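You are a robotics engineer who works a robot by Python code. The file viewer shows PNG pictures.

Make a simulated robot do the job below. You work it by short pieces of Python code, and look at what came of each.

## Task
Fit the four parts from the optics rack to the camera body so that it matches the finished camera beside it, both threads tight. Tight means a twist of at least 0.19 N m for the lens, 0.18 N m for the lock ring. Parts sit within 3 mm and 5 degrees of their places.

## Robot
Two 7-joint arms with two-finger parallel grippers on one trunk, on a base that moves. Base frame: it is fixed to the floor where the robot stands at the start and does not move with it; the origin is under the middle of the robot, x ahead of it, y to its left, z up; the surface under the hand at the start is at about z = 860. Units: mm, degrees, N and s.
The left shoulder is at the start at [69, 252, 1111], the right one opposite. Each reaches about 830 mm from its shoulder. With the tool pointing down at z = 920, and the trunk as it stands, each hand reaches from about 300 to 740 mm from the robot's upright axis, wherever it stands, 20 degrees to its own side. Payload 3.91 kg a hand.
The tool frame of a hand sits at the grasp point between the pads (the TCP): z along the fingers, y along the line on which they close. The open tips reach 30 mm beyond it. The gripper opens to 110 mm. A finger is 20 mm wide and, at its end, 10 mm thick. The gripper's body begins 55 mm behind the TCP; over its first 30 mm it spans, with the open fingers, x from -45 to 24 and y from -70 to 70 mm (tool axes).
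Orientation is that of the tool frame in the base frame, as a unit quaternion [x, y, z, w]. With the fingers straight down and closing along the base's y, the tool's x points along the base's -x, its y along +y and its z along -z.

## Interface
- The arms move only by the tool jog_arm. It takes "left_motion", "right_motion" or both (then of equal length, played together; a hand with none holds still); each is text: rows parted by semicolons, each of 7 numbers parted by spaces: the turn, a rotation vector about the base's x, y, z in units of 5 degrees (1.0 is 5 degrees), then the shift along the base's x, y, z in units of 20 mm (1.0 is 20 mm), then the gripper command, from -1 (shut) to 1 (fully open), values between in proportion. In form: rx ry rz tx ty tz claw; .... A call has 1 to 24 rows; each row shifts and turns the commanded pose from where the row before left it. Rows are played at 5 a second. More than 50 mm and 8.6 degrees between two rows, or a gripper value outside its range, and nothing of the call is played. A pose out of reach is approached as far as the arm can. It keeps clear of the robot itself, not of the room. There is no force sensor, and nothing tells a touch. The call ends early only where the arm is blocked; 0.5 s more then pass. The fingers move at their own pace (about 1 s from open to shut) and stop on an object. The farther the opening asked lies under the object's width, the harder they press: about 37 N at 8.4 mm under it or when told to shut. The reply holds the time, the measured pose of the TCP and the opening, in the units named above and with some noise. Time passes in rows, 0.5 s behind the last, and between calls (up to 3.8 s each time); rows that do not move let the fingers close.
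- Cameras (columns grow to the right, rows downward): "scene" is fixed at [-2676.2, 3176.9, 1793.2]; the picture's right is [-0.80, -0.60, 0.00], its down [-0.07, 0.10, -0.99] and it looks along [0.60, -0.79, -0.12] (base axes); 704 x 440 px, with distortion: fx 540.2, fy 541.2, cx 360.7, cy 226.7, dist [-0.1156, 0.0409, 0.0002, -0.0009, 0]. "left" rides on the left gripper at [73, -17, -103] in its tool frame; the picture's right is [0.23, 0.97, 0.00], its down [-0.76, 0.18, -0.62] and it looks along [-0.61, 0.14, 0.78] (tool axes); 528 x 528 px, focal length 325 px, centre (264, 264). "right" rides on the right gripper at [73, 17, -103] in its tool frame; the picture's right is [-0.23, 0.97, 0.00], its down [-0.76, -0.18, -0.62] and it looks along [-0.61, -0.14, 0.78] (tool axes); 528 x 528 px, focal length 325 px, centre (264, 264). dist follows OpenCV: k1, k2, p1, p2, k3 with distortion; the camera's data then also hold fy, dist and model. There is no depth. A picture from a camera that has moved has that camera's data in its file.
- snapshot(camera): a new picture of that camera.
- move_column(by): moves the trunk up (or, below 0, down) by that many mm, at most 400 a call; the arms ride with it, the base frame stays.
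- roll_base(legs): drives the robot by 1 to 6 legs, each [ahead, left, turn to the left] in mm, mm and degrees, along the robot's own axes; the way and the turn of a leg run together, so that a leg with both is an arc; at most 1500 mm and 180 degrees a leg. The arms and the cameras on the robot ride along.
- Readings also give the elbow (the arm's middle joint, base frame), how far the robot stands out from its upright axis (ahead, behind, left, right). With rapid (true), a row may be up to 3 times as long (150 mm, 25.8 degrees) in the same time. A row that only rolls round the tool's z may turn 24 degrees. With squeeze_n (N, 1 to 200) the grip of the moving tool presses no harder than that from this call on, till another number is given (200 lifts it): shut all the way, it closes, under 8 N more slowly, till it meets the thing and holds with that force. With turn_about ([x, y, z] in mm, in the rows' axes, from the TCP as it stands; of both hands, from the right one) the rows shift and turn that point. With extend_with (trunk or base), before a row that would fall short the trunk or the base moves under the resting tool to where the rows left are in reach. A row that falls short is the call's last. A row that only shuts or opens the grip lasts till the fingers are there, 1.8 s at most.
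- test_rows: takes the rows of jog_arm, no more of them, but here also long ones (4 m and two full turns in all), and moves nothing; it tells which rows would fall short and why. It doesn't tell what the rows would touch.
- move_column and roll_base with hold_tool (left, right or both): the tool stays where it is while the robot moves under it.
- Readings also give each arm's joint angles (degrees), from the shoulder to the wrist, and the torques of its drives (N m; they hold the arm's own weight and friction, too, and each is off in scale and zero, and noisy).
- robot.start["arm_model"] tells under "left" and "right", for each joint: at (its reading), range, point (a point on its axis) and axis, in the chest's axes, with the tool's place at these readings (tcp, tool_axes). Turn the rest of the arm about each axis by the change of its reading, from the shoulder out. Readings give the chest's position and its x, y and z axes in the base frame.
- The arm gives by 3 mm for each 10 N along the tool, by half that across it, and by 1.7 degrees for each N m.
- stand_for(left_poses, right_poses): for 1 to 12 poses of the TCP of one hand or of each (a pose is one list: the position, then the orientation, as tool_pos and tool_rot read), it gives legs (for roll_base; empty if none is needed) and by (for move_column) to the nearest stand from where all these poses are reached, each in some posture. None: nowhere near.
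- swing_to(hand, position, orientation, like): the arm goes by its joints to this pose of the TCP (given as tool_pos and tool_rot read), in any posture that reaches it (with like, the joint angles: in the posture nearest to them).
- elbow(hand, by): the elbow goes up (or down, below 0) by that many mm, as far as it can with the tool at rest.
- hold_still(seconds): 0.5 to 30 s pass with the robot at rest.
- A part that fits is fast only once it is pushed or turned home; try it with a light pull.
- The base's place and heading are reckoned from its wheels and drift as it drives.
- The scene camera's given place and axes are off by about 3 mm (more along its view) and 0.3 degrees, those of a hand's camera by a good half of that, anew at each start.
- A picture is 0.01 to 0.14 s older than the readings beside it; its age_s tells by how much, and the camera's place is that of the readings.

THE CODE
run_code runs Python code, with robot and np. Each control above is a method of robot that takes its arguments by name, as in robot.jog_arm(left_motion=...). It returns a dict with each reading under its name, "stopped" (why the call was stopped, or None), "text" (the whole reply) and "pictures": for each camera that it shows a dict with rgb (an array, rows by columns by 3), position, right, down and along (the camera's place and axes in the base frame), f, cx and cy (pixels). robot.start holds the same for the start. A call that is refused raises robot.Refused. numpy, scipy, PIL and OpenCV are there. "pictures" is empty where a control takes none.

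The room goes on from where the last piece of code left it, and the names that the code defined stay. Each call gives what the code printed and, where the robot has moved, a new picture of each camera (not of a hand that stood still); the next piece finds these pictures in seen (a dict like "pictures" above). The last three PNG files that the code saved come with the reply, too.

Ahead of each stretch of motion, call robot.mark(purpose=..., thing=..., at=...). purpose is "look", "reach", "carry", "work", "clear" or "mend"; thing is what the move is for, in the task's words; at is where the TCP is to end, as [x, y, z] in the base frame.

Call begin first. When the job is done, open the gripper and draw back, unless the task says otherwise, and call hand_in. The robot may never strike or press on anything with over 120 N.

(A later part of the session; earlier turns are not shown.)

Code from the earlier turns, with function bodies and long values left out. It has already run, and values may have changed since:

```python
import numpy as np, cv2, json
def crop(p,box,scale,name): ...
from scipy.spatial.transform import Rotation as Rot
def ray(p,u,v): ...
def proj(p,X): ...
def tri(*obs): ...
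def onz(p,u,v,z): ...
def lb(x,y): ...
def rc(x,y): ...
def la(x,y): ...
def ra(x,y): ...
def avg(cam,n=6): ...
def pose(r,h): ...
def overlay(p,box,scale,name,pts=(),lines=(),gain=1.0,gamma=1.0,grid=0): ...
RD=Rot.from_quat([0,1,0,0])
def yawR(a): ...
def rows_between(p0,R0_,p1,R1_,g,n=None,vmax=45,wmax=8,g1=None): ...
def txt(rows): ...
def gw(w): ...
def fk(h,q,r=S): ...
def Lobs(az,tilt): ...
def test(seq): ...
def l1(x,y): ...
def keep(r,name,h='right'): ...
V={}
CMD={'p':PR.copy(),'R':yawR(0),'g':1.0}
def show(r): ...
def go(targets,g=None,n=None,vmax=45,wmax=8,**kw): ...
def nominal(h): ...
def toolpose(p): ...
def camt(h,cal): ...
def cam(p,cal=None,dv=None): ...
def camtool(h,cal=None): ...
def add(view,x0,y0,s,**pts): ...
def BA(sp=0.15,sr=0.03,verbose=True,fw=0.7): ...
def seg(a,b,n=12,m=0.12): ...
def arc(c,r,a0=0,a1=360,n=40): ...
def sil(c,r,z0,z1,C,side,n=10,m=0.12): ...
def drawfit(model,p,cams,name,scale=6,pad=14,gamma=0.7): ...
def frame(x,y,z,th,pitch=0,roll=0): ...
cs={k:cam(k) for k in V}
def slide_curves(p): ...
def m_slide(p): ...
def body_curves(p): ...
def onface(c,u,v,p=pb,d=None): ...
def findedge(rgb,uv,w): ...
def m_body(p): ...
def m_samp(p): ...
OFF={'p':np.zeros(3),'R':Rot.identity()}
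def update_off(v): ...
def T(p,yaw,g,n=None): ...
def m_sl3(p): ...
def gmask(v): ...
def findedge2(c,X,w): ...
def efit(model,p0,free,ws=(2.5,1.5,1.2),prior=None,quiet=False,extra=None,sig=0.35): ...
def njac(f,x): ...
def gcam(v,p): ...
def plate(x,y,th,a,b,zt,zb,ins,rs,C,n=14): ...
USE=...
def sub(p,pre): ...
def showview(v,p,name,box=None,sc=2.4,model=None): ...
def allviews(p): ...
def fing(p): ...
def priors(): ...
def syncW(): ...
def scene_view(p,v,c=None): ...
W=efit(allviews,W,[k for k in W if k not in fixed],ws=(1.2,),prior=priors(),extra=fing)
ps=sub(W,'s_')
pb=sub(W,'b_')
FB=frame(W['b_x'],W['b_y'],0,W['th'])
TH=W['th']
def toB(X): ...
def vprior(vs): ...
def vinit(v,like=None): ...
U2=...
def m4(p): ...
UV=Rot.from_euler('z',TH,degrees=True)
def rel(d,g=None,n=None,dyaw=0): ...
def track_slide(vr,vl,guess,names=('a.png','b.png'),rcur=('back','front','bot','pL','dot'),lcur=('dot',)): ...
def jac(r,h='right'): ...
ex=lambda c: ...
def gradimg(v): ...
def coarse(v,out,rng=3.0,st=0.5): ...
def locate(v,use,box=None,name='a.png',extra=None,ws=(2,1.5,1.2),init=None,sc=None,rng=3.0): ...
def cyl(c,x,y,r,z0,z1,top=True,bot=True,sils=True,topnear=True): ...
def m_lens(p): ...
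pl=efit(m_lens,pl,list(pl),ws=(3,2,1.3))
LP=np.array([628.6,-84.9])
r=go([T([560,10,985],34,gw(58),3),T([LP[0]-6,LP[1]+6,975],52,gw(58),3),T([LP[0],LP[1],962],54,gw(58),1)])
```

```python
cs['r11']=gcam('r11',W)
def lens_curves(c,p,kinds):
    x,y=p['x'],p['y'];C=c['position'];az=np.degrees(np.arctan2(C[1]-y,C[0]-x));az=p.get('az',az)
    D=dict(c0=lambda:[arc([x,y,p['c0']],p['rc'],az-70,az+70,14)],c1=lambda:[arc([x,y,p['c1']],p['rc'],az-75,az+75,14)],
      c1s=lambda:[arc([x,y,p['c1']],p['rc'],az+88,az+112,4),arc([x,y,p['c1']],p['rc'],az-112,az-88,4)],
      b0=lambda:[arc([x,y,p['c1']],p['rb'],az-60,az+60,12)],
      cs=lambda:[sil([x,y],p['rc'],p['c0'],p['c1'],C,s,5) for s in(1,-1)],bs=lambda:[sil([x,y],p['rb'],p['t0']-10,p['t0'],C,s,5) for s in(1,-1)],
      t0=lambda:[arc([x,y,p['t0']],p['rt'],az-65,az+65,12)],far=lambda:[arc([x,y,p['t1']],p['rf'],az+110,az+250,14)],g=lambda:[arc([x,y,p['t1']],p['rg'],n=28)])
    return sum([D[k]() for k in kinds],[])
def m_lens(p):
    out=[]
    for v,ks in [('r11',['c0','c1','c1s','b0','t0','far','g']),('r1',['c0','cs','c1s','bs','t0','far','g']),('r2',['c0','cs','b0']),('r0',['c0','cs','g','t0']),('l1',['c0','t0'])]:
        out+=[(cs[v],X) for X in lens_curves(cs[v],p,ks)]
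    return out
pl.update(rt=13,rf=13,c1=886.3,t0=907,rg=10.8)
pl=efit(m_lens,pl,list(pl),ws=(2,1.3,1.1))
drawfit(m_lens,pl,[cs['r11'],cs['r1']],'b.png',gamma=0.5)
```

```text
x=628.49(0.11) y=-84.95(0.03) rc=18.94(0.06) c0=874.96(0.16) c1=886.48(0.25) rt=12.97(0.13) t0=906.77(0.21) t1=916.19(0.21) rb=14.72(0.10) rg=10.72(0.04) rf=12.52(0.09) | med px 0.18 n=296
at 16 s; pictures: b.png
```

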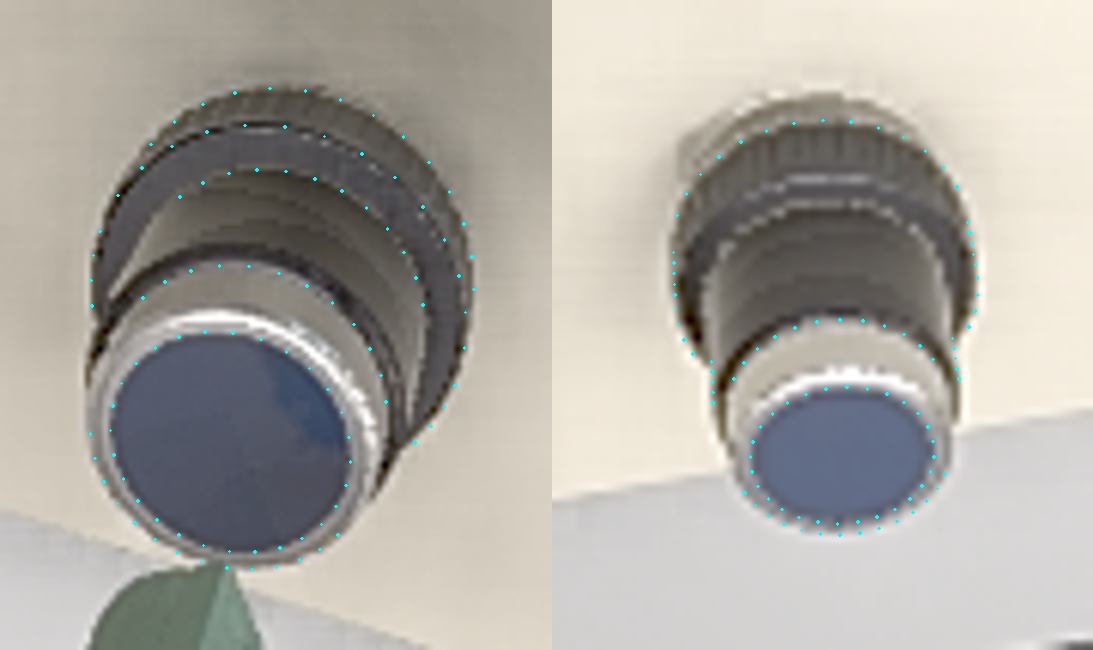

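```python
c=cam('r11');OFF['p']=UV.apply([0.2,-1.1,-0.8]);OFF['R']=Rot.identity()
CMD['p']=c['P']-OFF['p'];CMD['R']=c['Q']
LP=np.array([628.5,-84.95])
_go=go
def go(targets,**kw):
    r=_go(targets,**kw)
    for l in r['text'].split('\n'):
        if 'reach' in l or 'short' in l or 'block' in l or 'right joints allow' in l:print('  !',l)
    return r
r=go([T([LP[0],LP[1],955],36,gw(58),3)])
keep(r,'r12')
def lensx(c,p=None,ks=('c0','c1','b0','t0','far','g')):return lens_curves(c,p or pl,ks)
c=locate('r12',dict(rack=[(3,0),(1,0)],bp=[(2,1),(0,1),(1,0)],bs=[0,2],obj='l'),extra=lensx,name='a.png');update_off('r12')
```

```text
t 16.7 stopped None | pos [627.7, -83.3, 954.9] rot(err,yaw) [ 0.25  0.04 36.25] w 58.3
   q [119.3, 11.5, -83.1, 59.5, -93.2, 96.2, -168.5] tau [28.65, -1.14, 10.33, 0.58, -0.06, -0.01, -0.09]
  ! right joints allow a turn about the tool's z of: [340.0, 0.0]
r12 TCP(B) [  40.41 -204.31  954.1 ] rot [ 0.12  0.02 36.32] cmd [  39.41 -203.69  955.8 ] dv [-0.89 -1.87 -0.9   0.01 -0.11  0.09] sd [0.06 0.04 0.06 0.03 0.05 0.03]
actual [629.18 -84.3  954.1 ] [ 0.12  0.02 36.32] off [ 1.12 -0.38 -1.7 ] [0.09 0.09 0.32]
at 17 s; pictures: scene, right, a.png
```

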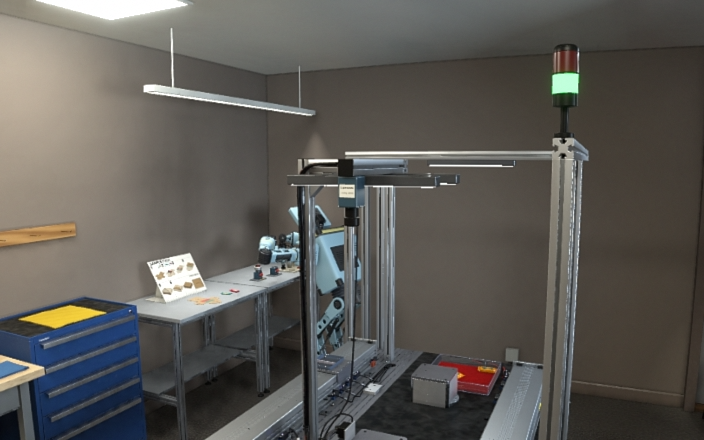

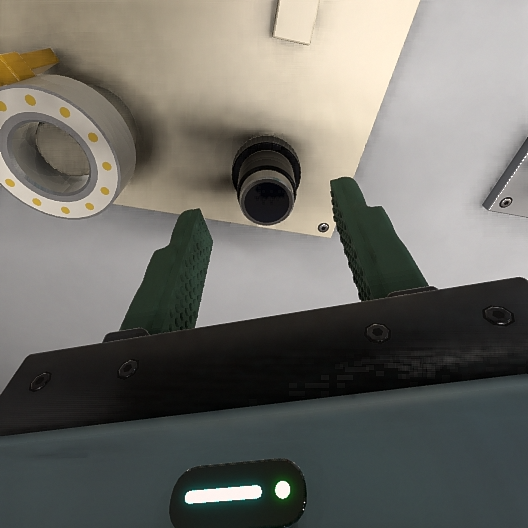

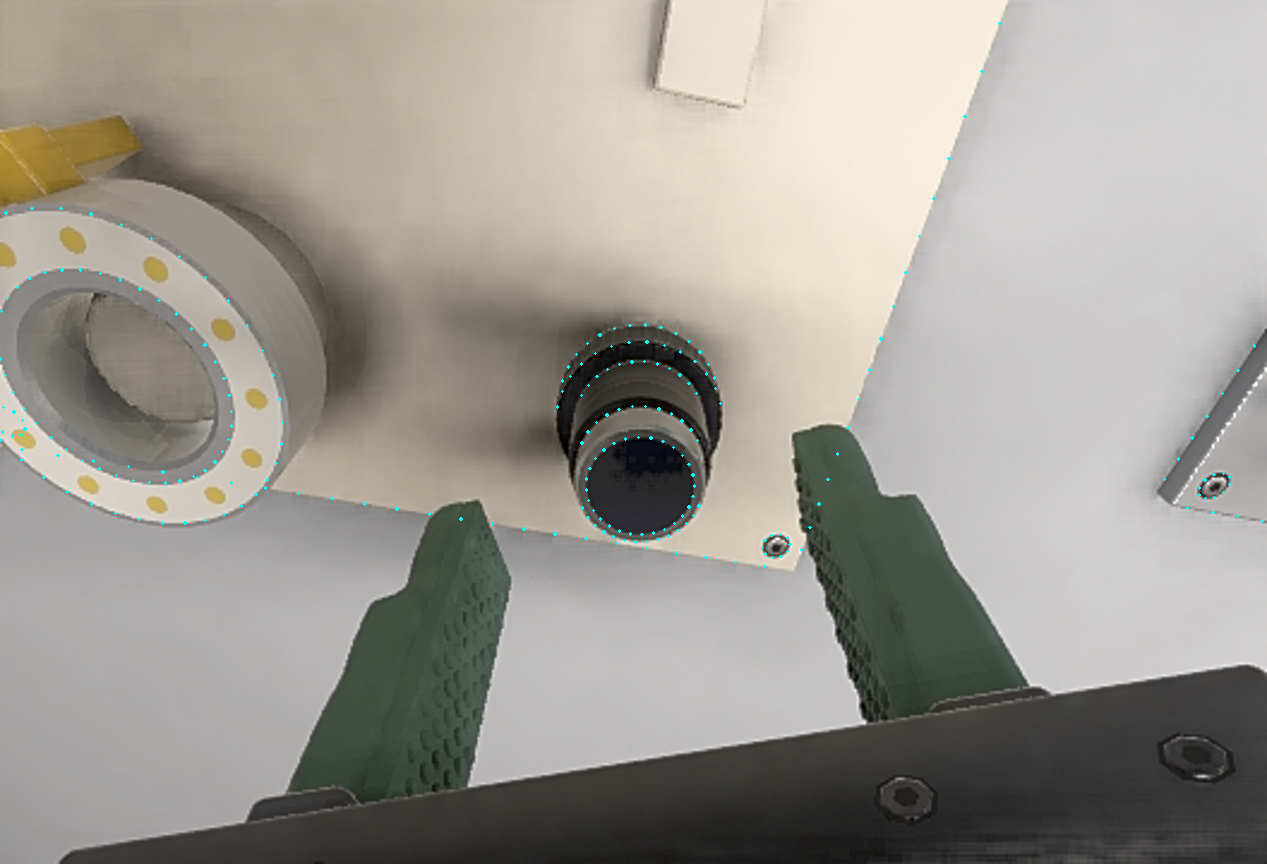

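```python
robot.mark(purpose='reach',thing='lens',at=[LP[0],LP[1],906.5])
r=go([T([LP[0],LP[1],920],36,gw(52),2),T([LP[0],LP[1],906.5],36,gw(50),2),T([LP[0],LP[1],906.5],36,-1,1)],squeeze_n=12)
keep(r,'r13')
c=locate('r13',dict(rack=[(3,0),(1,0)],bp=[(2,1),(1,0)],bs=[2],obj='l'),name='a.png');update_off('r13')
```

```text
t 19.4 stopped None | pos [627.1, -82.1, 909.2] rot(err,yaw) [ 0.    0.   36.11] w 37.6
   q [115.4, 11.9, -84.7, 60.2, -95.3, 92.1, -167.8] tau [28.27, -0.45, 9.69, 0.54, 0.05, 0.05, -0.03]
  ! right joints allow a turn about the tool's z of: [340.0, 0.0]
r13 TCP(B) [  39.85 -204.27  909.02] rot [ 0.    0.02 35.83] cmd [  38.6  -204.17  908.2 ] dv [-0.71 -2.46  0.48  0.06 -0.08 -0.04] sd [0.17 0.07 0.07 0.1  0.07 0.07]
actual [628.62 -84.39 909.02] [ 0.    0.02 35.83] off [1.24 0.18 0.83] [0.08 0.11 0.14]
at 19 s; pictures: scene, right, a.png
```

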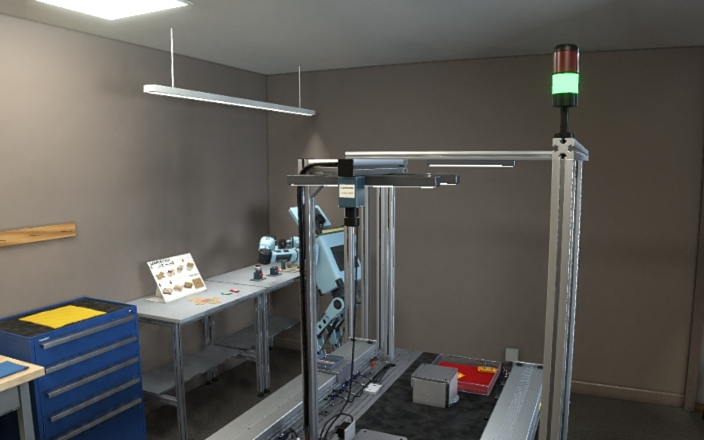

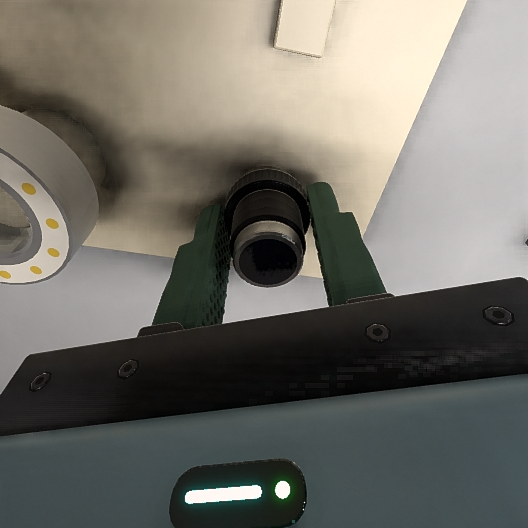

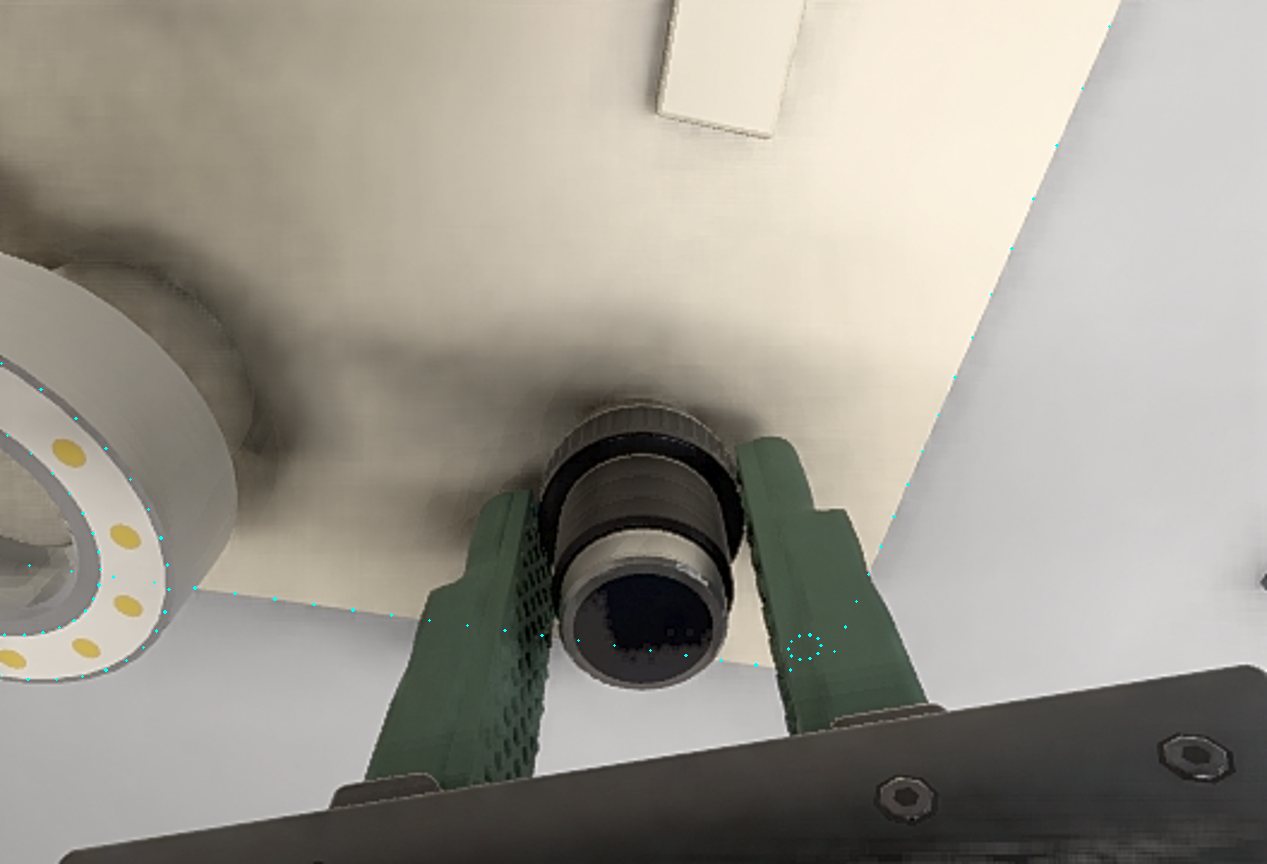

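```python
def inhand_lens(v,p0=None,name='b.png',ks=('c0','c1','b0','t0','far','g'),free=('hx','hy','hz','ax','ay')):
    ct=camtool('right');ct['rgb']=V[v]['rgb'];ct['mask']=gmask(v)
    # hand frame with z up: X_tool = RD.inv * X
    def m(p):
        q=dict(pl);q.update(x=0,y=0,az=167);cc=dict(position=np.array([-73,17,103.]))
        Rl=Rot.from_euler('xy',[p['ax'],p['ay']],degrees=True)
        return [(ct,RD.inv().apply(Rl.apply(X-[0,0,pl['c0']])+[p['hx'],p['hy'],p['hz']])) for X in lens_curves(cc,q,ks)]
    p=p0 or dict(hx=0,hy=0,hz=pl['c0']-909,ax=0,ay=0)
    p=efit(m,p,list(free),ws=(2.5,1.5,1.2),prior=dict(ax=(0,1),ay=(0,1),hz=1))
    if name:drawfit(m,p,[ct],name,gamma=0.5)
    return p
h13=inhand_lens('r13')
MP=np.array([W['b_x'],W['b_y']])
OFF['p']=np.array([0.9,-0.4,-0.7]);OFF['R']=Rot.from_rotvec([0.1,0.1,0.1],degrees=True)
seq=[(CMD['p']+[0,0,14],CMD['R'],-1,2),T([624,-76,960],37,-1,1),T([605,-35,992],41,-1,2),T([560,70,992],49,-1,3),T([MP[0],MP[1],985],52,-1,1),T([MP[0],MP[1],978],52,-1,1)]
def testseq(seq,**kw):
    rows=[];p=CMD['p'].copy();Rr=CMD['R']
    for t in seq:
        tr=t[1] if isinstance(t[1],Rot) else yawR(t[1]);rows+=rows_between(p,Rr,t[0],tr,t[2],n=(t[3] if len(t)>3 else None),**kw);p,Rr=np.array(t[0]),tr
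    s=robot.test_rows(right_motion=txt(rows))['text'];print(len(rows),s);return s.startswith('every')
if testseq(seq):
    robot.mark(purpose='carry',thing='lens',at=[MP[0],MP[1],978])
    r=go(seq);keep(r,'r14');keep(r,'l7','left')
    overlay(V['l7'],(135,95,315,275),6,'c.png',gamma=0.65)
```

```text
hx=-0.74(0.11) hy=-0.10(0.10) hz=-34.03(0.15) ax=-0.00(0.16) ay=0.54(0.16) | med px 0.20 n=91
10 every row is in reach
t 21.9 stopped None | pos [544.0, 107.9, 979.0] rot(err,yaw) [ 0.41  0.05 52.1 ] w 37.5
   q [122.2, -11.6, -82.4, 53.3, -91.3, 97.3, -166.9] tau [25.66, 1.11, 10.18, 0.5, 0.05, -0.1, -0.09]
  ! right joints allow a turn about the tool's z of: [340.0, 0.0]
at 22 s; pictures: scene, right, b.png, c.png
```

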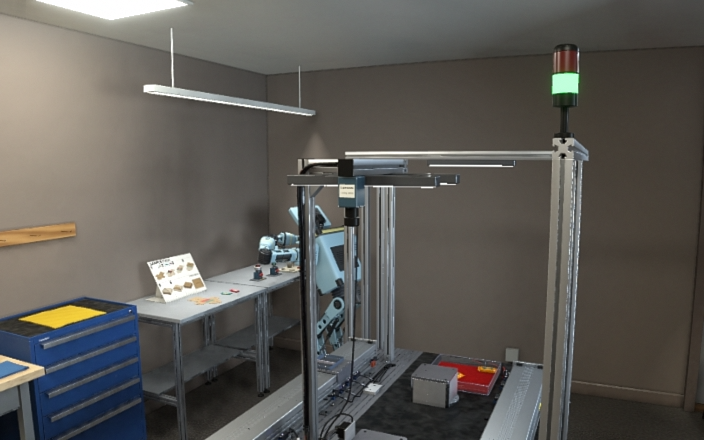

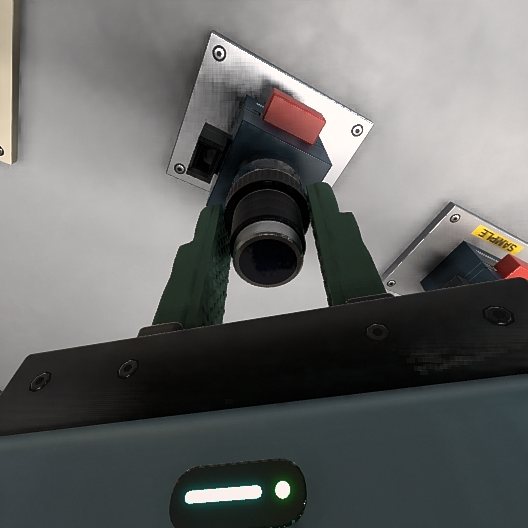

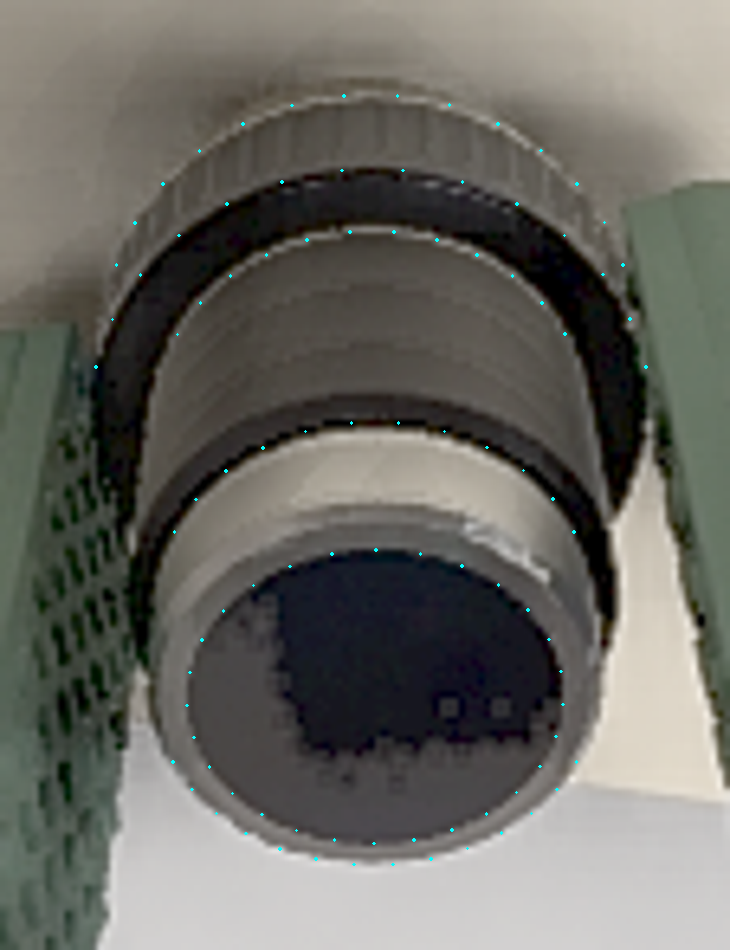

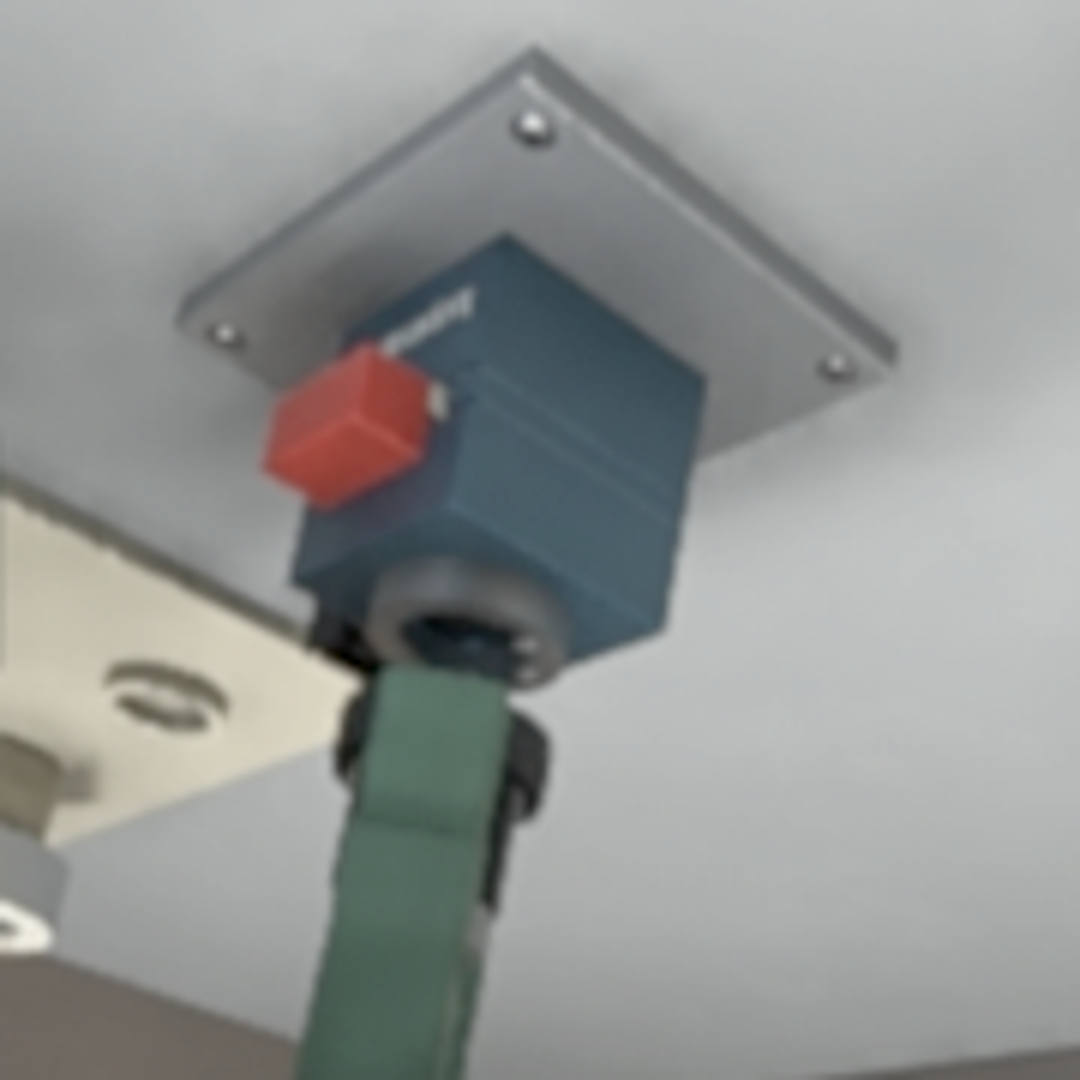

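```python
UB=dict(rack=[(3,1)],bp=[(0,1),(2,0),(3,0),(1,0)],bs=[0,1,2],body=['vMP','vMM'],samp=[],obj='')
def samp_x(c):
    e,sc=plate(W['S_x'],W['S_y'],TH,W['p_a'],W['p_b'],W['zp'],W['z0'],W['p_i'],W['rs'],c['position']);return [sc[0],sc[2],e[2][1]]
def bx(c):
    C=body_curves(pb);return samp_x(c)+[FB(C['txm']),FB(C['typ'][:7])]
c=locate('r14',UB,extra=bx,name='a.png',box=(150,20,400,230));update_off('r14')
h14=inhand_lens('r14',h13,name=None)
def lens_world(v,h):
    c=cam(v);Rl=c['Q']*RD.inv();P=c['P']+Rl.apply([h['hx'],h['hy'],h['hz']]);ax=(Rl*Rot.from_euler('xy',[h['ax'],h['ay']],degrees=True)).apply([0,0,1])
    print('collar bottom (B)',toB(P),'axis tilt (B, deg)',np.degrees(UV.inv().apply(ax)[:2]));return P
lens_world('r14',h14)
cs['r14']=gcam('r14',W)
USE['l7']=dict(U2['l2']);USE['l7']['body']=['txm','typ','byp','vMP','vPP']
cs['l7']=locate('l7',USE['l7'],name=None,init='l1')
def m_tab(p):
    q=dict(ps);q['h']=p['h'];Cs=slide_curves(q);w=ps['w']/2;l=ps['l'];h=p['h'];Fs=lambda X:FB(np.asarray(X)+[-pb['a']/2-p['gap'],p['v'],p['tz']])
    Cs['vb2']=seg([-l,-w,0],[-l,-w,-h],6);Cs['vf']=seg([0,w,0],[0,w,-8],5);Cs['rb']=seg([-l,w,-h],[0,w,-h],6)
    return [(cs['r14'],Fs(Cs[k])) for k in ['back','front','left','right']]+[(cs['l7'],Fs(Cs[k])) for k in ['back','front','left','right','bot','vb2','vf','rb']]
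pt=efit(m_tab,dict(gap=1.1,v=0,tz=908.5,h=15.5),['gap','v','tz','h'])
drawfit(m_tab,pt,[cs['r14'],cs['l7']],'b.png')
```

```text
r14 TCP(B) [ -0.11  -0.54 979.29] rot [ 0.64 -0.08 52.02] cmd [ -0.79   0.59 978.7 ] dv [ 0.04 -2.76  0.87  0.03  0.11  0.05] sd [0.1  0.08 0.08 0.03 0.06 0.03]
actual [544.58 105.45 979.29] [ 0.64 -0.08 52.02] off [ 0.91 -0.95  0.59] [0.56 0.55 0.12]
hx=-0.97(0.10) hy=-0.07(0.12) hz=-33.95(0.15) ax=0.05(0.18) ay=0.81(0.15) | med px 0.21 n=87
collar bottom (B) [ -1.02  -0.88 945.34] axis tilt (B, deg) [ 0.99 -0.07]
l7 TCP(B) [ -95.09  188.62 1046.56] rot [  0.13 -35.13 -41.97] cmd [ -0.79   0.59 978.7 ] dv [ 0.03 -0.07 -2.14  0.04 -0.19  0.04] sd [0.24 0.14 0.19 0.04 0.08 0.04]
gap=0.69(0.06) v=0.01(0.06) tz=907.73(0.13) h=15.26(0.21) | med px 0.15 n=87
at 22 s; pictures: a.png, b.png
```

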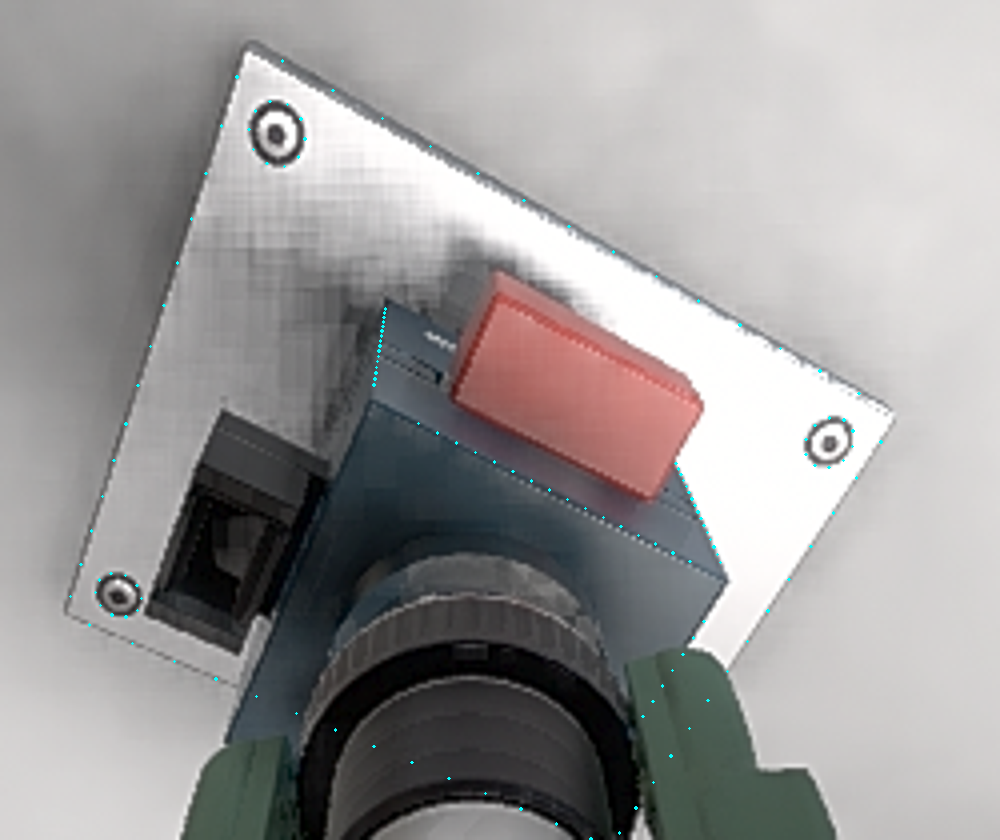

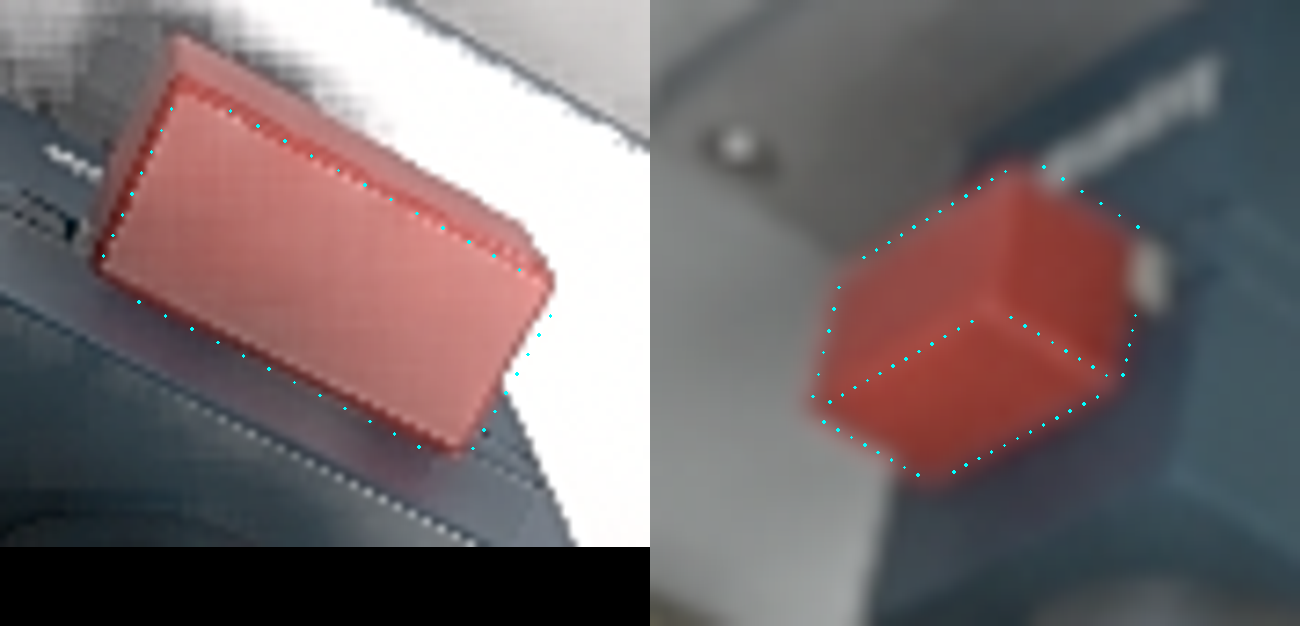

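```python
HL=dict(hx=-0.65,hy=-0.1,hz=-34.0,ax=0,ay=0.25)
lens_world('r14',HL)
def tcp_for_lens(zc,yaw,h=HL):
    return np.array([MP[0],MP[1],zc])-Rot.from_euler('z',yaw,degrees=True).apply([h['hx'],h['hy'],h['hz']])
OFF['R']=Rot.from_rotvec(OFF['R'].as_rotvec()*0.85)
tp=tcp_for_lens(938,52);print(tp)
r=go([T(tp,52,-1,2)])
keep(r,'r15')
c=locate('r15',UB,extra=bx,name='a.png',box=(150,20,400,230));update_off('r15')
h15=inhand_lens('r15',h14,name=None);lens_world('r15',HL)
```

```text
collar bottom (B) [ -0.75  -0.71 945.29] axis tilt (B, deg) [ 0.53 -0.39]
[544.89 106.58 972.  ]
t 22.8 stopped None | pos [543.8, 110.4, 970.7] rot(err,yaw) [-0.05  0.15 52.05] w 37.5
   q [121.6, -11.8, -83.1, 53.3, -91.9, 96.7, -166.9] tau [26.06, -0.15, 9.36, 0.19, -0.1, -0.04, -0.06]
  ! right joints allow a turn about the tool's z of: [340.0, 0.0]
r15 TCP(B) [  0.86   0.33 971.01] rot [ 0.2   0.08 52.03] cmd [ -0.24   1.62 971.41] dv [ 0.44 -3.77  0.41  0.19  0.11  0.06] sd [0.08 0.08 0.07 0.03 0.05 0.03]
actual [545.34 106.51 971.01] [ 0.2   0.08 52.03] off [ 1.36 -1.02 -0.41] [0.53 0.67 0.14]
hx=-1.03(0.09) hy=-0.09(0.12) hz=-33.91(0.15) ax=-0.00(0.18) ay=0.84(0.14) | med px 0.20 n=86
collar bottom (B) [  0.31  -0.1  937.01] axis tilt (B, deg) [0.38 0.06]
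at 23 s; pictures: scene, right, a.png
```

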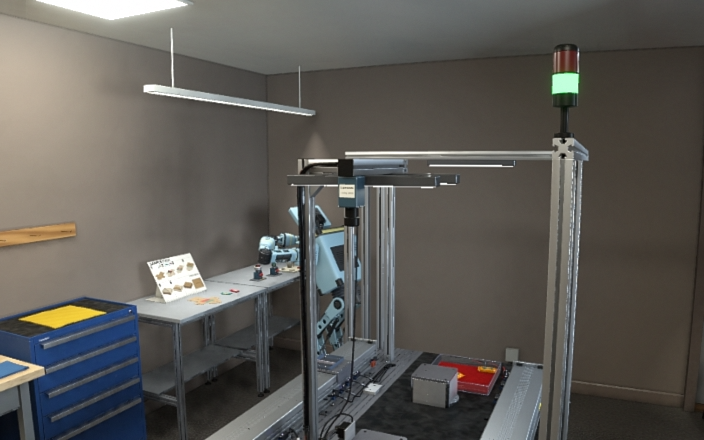

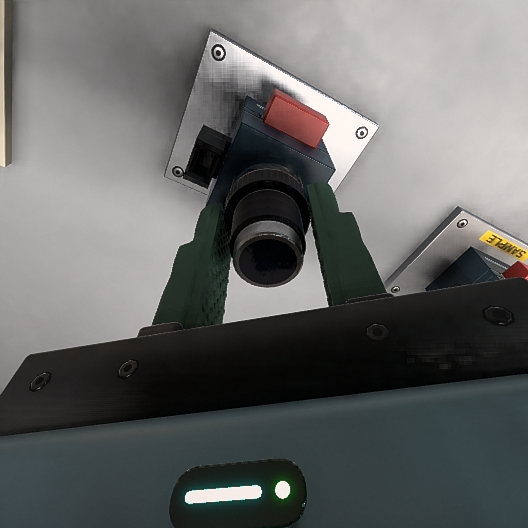

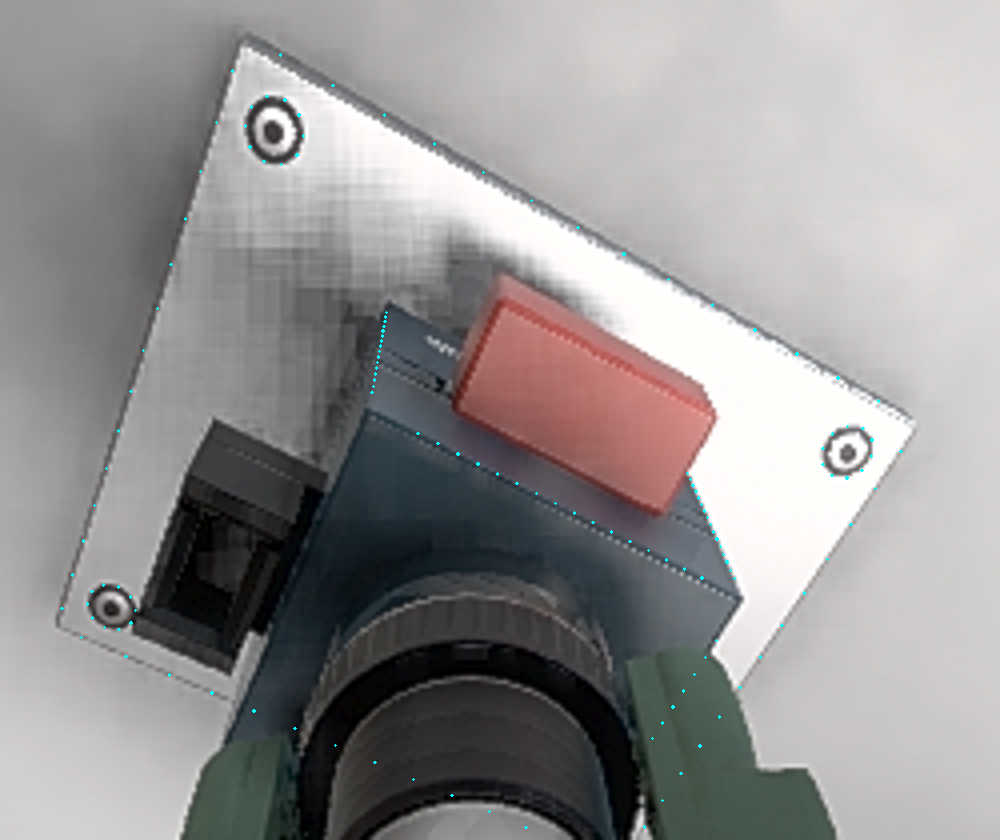

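```python
robot.mark(purpose='work',thing='lens',at=[MP[0],MP[1],966])
r=go([rel([-0.25,0.05,-5],n=3)])
keep(r,'r16');keep(r,'l8','left')
c=locate('r16',UB,extra=bx,name=None,rng=4)
h16=inhand_lens('r16',h15,name=None);lens_world('r16',HL)
overlay(V['l8'],(165,150,265,250),9,'c.png',gamma=0.6)
```

```text
t 23.6 stopped None | pos [544.0, 108.1, 966.9] rot(err,yaw) [-0.05  0.15 52.05] w 37.6
   q [121.2, -11.6, -83.3, 53.8, -92.1, 96.3, -166.6] tau [25.3, 0.3, 9.69, 0.06, 0.34, 0.19, -0.07]
  ! right joints allow a turn about the tool's z of: [340.0, 0.0]
r16 TCP(B) [  0.24   0.2  966.2 ] rot [ 0.11  0.04 51.99] cmd [ -0.49   1.67 966.41] dv [-0.92 -2.33  1.24  0.23  0.13  0.12] sd [0.07 0.07 0.07 0.03 0.05 0.03]
hx=-0.73(0.10) hy=-0.29(0.10) hz=-34.26(0.15) ax=-0.08(0.15) ay=0.45(0.15) | med px 0.21 n=93
collar bottom (B) [ -0.26  -0.25 932.2 ] axis tilt (B, deg) [0.3 0.1]
at 24 s; pictures: scene, right, c.png
```

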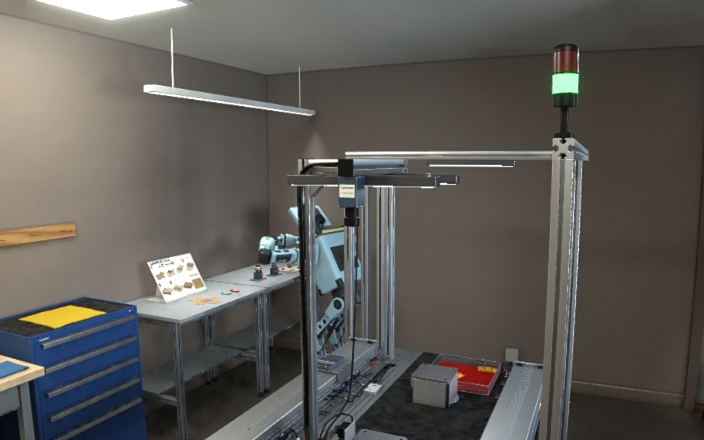

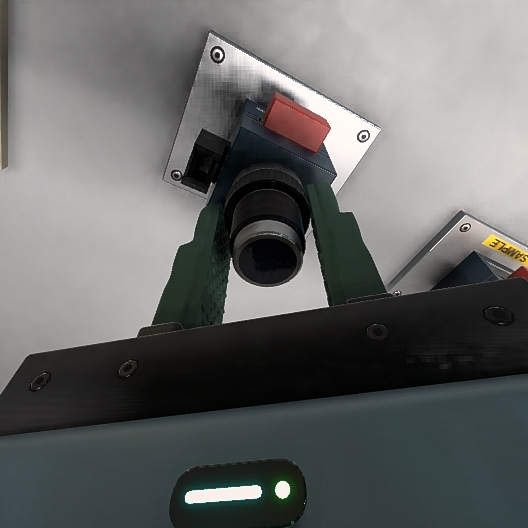

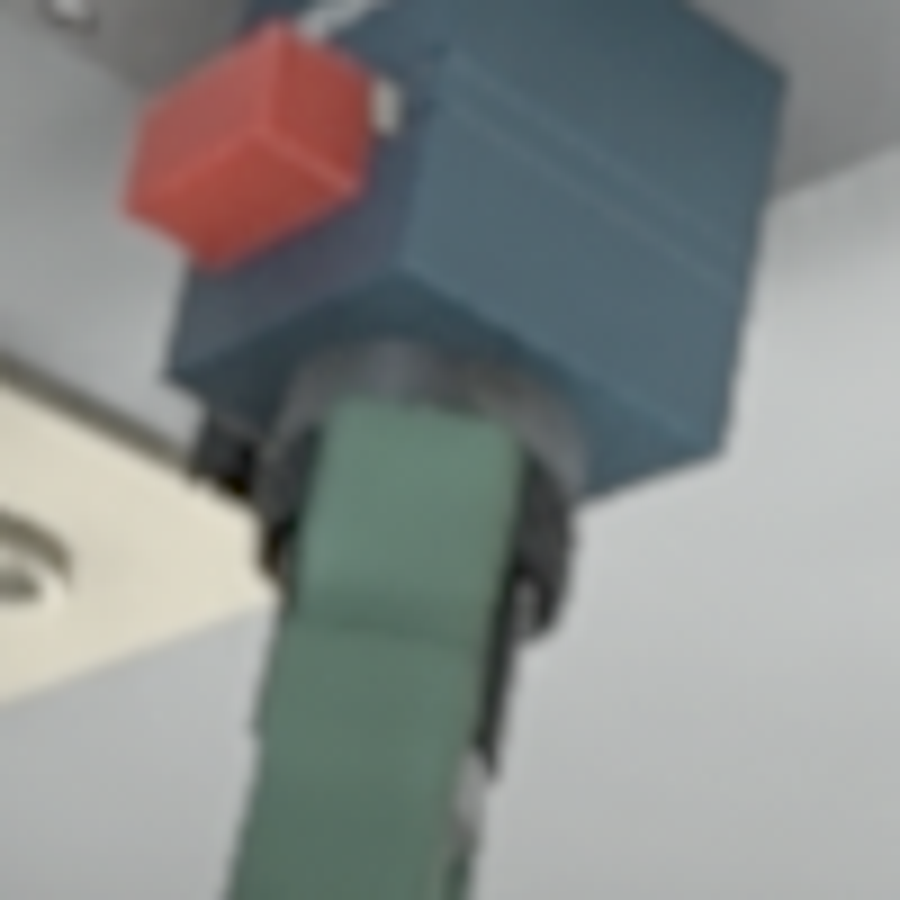

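```python
def lat(r):
    J=jac(r);t=np.array(r['right_joint torques']);A=(UV.inv().as_matrix()@J[:3])[:2,4:6].T*1.15
    F=np.linalg.solve(A,t[4:6]-[-0.05,-0.04]);print('  lateral force by arm (u,v)',F,'tau7',t[6],'tau1,3',t[0],t[2]);return F
lat(r)
r=go([rel([0.5,0,-2],n=3)]);lat(r)
keep(r,'r17')
c=locate('r17',UB,extra=bx,name=None,rng=4)
h17=inhand_lens('r17',h16,name=None);lens_world('r17',h17)
```

```text
lateral force by arm (u,v) [-2.07  0.25] tau7 -0.07 tau1,3 25.3 9.69
t 24.3 stopped None | pos [544.0, 108.1, 966.9] rot(err,yaw) [-0.05  0.15 52.05] w 37.5
   q [121.1, -11.8, -83.4, 53.3, -92.1, 96.3, -166.9] tau [21.16, -1.71, 7.16, -0.25, -0.24, -0.57, -0.12]
  ! right joints allow a turn about the tool's z of: [340.0, 0.0]
  lateral force by arm (u,v) [2.17 1.38] tau7 -0.12 tau1,3 21.16 7.16
r17 TCP(B) [  0.29   0.19 966.15] rot [ 0.16  0.11 51.97] cmd [  0.01   1.67 964.41] dv [-0.88 -2.28  1.16  0.24  0.16  0.1 ] sd [0.07 0.07 0.07 0.03 0.05 0.03]
hx=-0.73(0.10) hy=-0.28(0.10) hz=-34.27(0.15) ax=-0.10(0.15) ay=0.38(0.15) | med px 0.23 n=93
collar bottom (B) [ -0.21  -0.47 931.88] axis tilt (B, deg) [0.41 0.26]
at 24 s; pictures: scene
```

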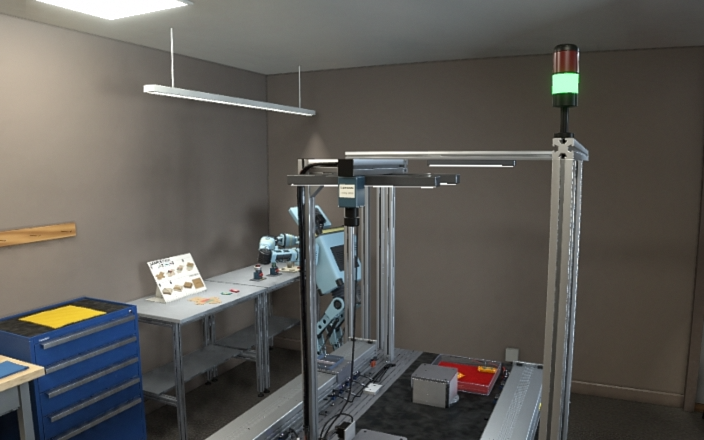

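```python
def roll_rows(deg,dz=0,ecc=(0,0),g=None,step=23.5,shift=(0,0,0)):
    n=int(np.ceil(abs(deg)/step));rows=[];p=CMD['p'].copy();Rr=CMD['R'];ax=-Rr.apply([0,0,1]);g=CMD['g'] if g is None else g
    e=RD.inv().apply([ecc[0],ecc[1],0])
    for i in range(n):
        dR=Rot.from_rotvec(ax*deg/n,degrees=True);R2=dR*Rr
        dp=Rr.apply(e)-R2.apply(e)+np.array([0,0,dz/n])+UV.apply(shift)/n
        rows.append(list(ax*deg/n/5)+list(dp/20)+[g]);p+=dp;Rr=R2
    return rows,p,Rr,g
def roll(deg,dz=0,ecc=(0,0),g=None,step=23.5,shift=(0,0,0),**kw):
    rows,p,Rr,g=roll_rows(deg,dz,ecc,g,step,shift)
    r=robot.jog_arm(right_motion=txt(rows),**kw);CMD.update(p=p,R=Rr,g=g);show(r)
    for l in r['text'].split('\n'):
        if 'reach' in l or 'short' in l or 'block' in l:print('  !',l)
    lat(r);return r
r=roll(-112,dz=0,ecc=(-0.6,-0.15),step=19,shift=(-0.2,-0.1,0))
keep(r,'r18');keep(r,'l9','left')
overlay(V['l9'],(165,150,265,270),8,'c.png',gamma=0.6)
```

```text
t 25.9 stopped None | pos [543.7, 107.4, 965.7] rot(err,yaw) [ -0.15  -0.88 -59.74] w 37.5
   q [120.9, -11.7, -83.1, 53.9, -93.1, 96.9, -54.8] tau [23.2, -2.02, 8.87, -0.28, -0.27, -1.24, -0.01]
  lateral force by arm (u,v) [4.13 3.75] tau7 -0.01 tau1,3 23.2 8.87
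at 26 s; pictures: scene, right, c.png
```

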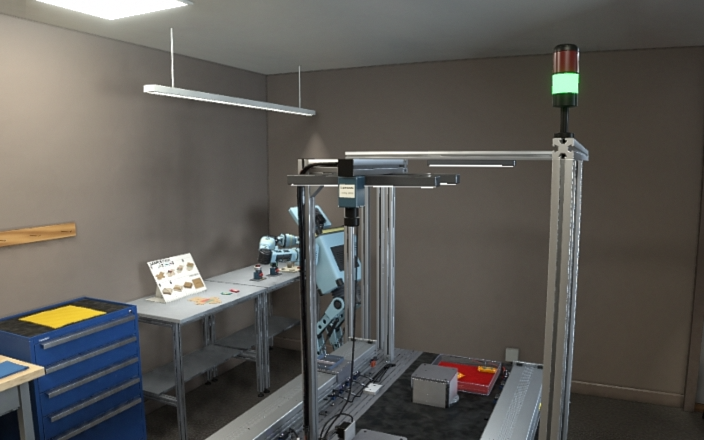

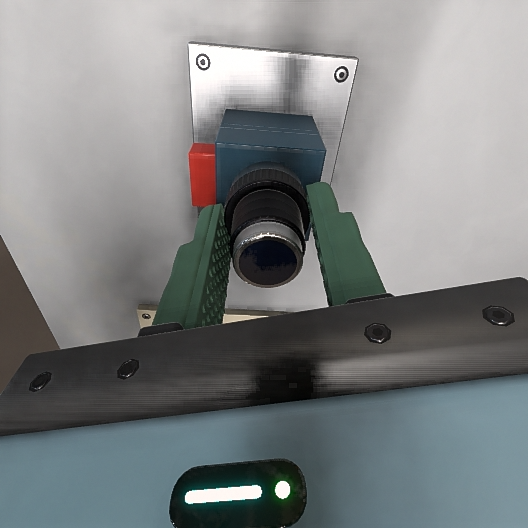

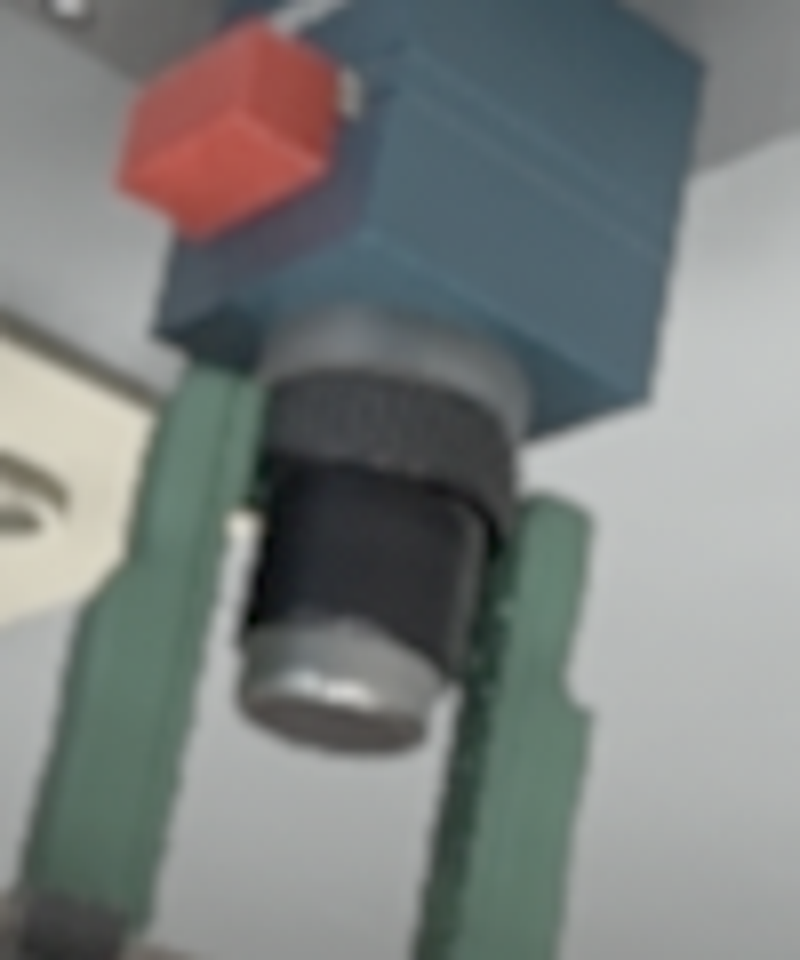

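```python
def auto_use(v):
    c=cam(v,dv=np.zeros(6));u,w,_=toB(c['position']);a=W['p_a']/2;b=W['p_b']/2
    bp=[(0,1 if u<-a-8 else 0),(1,1 if u>a+8 else 0),(2,1 if w<-b-8 else 0),(3,1 if w>b+8 else 0)]
    return dict(bp=bp,bs=[0,1,2,3])
def occl(c,X,parts):
    """True where the ray to X is hidden by one of the boxes (B frame lo,hi) """
    o=toB(c['position']);Xb=toB(X);hid=np.zeros(len(X),bool)
    for lo,hi in parts:
        d=Xb-o
        with np.errstate(divide='ignore',invalid='ignore'):
            t0=(np.array(lo)-o)/d;t1=(np.array(hi)-o)/d
        tn=np.minimum(t0,t1).max(1);tf=np.maximum(t0,t1).min(1);hid|=(tn<tf)&(tn<0.985)&(tf>0)
    return hid
BOX=[([-24,-24,866],[24,24,919.5]),([-40,-16,892],[-24,16,909.5]),([-12,-45,895],[12,-24,926])]
def auto_locate(v,top=([-19,-19,920],[19,19,975]),name=None,box=None,rng=4):
    c0=cam(v,dv=np.zeros(6));U=auto_use(v);C=body_curves(pb);u,w,_=toB(c0['position']);cur=[]
    e,sc=plate(W['b_x'],W['b_y'],TH,W['p_a'],W['p_b'],W['zp'],W['z0'],W['p_i'],W['rs'],c0['position'],20)
    cur+=[e[i][j] for i,j in U['bp']]+sc
    cur+=[FB(C[k]) for k in ['txm','txp','tym','typ','vMM','vMP','vPM','vPP']]
    cur+=[FB(C[k]) for k,ok in [('bxm',u<-30),('bxp',u>30),('bym',w<-30),('byp',w>30)] if ok]
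    e,sc=plate(W['k_x'],W['k_y'],TH,W['k_a'],W['k_b'],W['zp'],W['z0'],W['k_i'],W['rs'],c0['position'],24);cur+=[e[3][1],sc[1],sc[3]]
    e,sc=plate(W['S_x'],W['S_y'],TH,W['p_a'],W['p_b'],W['zp'],W['z0'],W['p_i'],W['rs'],c0['position']);cur+=[e[2][1],sc[0],sc[2]]
    out=[]
    for X in cur:
        if ((X-c0['position'])@c0['along']).min()<20:continue
        vis=~occl(c0,X,BOX+([top] if top else []))
        idx=np.where(vis)[0]
        for run in np.split(idx,np.where(np.diff(idx)>1)[0]+1):
            if len(run)>=3:out.append(X[run])
    return locate(v,{},extra=lambda c:out,name=name,box=box,rng=rng)
c=auto_locate('r18',name='a.png',box=(130,20,400,330))
h18=inhand_lens('r18',h17,name=None);lens_world('r18',h18)
print('tool axis tilt (B)',np.degrees(UV.inv().apply(c['Q'].apply([0,0,-1]))[:2]),'cmd',np.degrees(UV.inv().apply(CMD['R'].apply([0,0,-1]))[:2]))
```

```text
r18 TCP(B) [  0.33  -0.26 965.75] rot [  0.01  -0.71 -59.75] cmd [ -0.24   0.54 964.42] dv [-0.06 -0.47  0.77  0.15 -0.03  0.07] sd [0.1  0.06 0.14 0.04 0.07 0.04]
hx=-0.70(0.09) hy=-0.29(0.09) hz=-34.11(0.15) ax=-0.01(0.14) ay=1.13(0.13) | med px 0.11 n=81
collar bottom (B) [ -0.01  -0.07 931.64] axis tilt (B, deg) [ 0.13 -0.4 ]
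tool axis tilt (B) [-0.23  0.67] cmd [-0.35  0.57]
at 26 s; pictures: a.png
```

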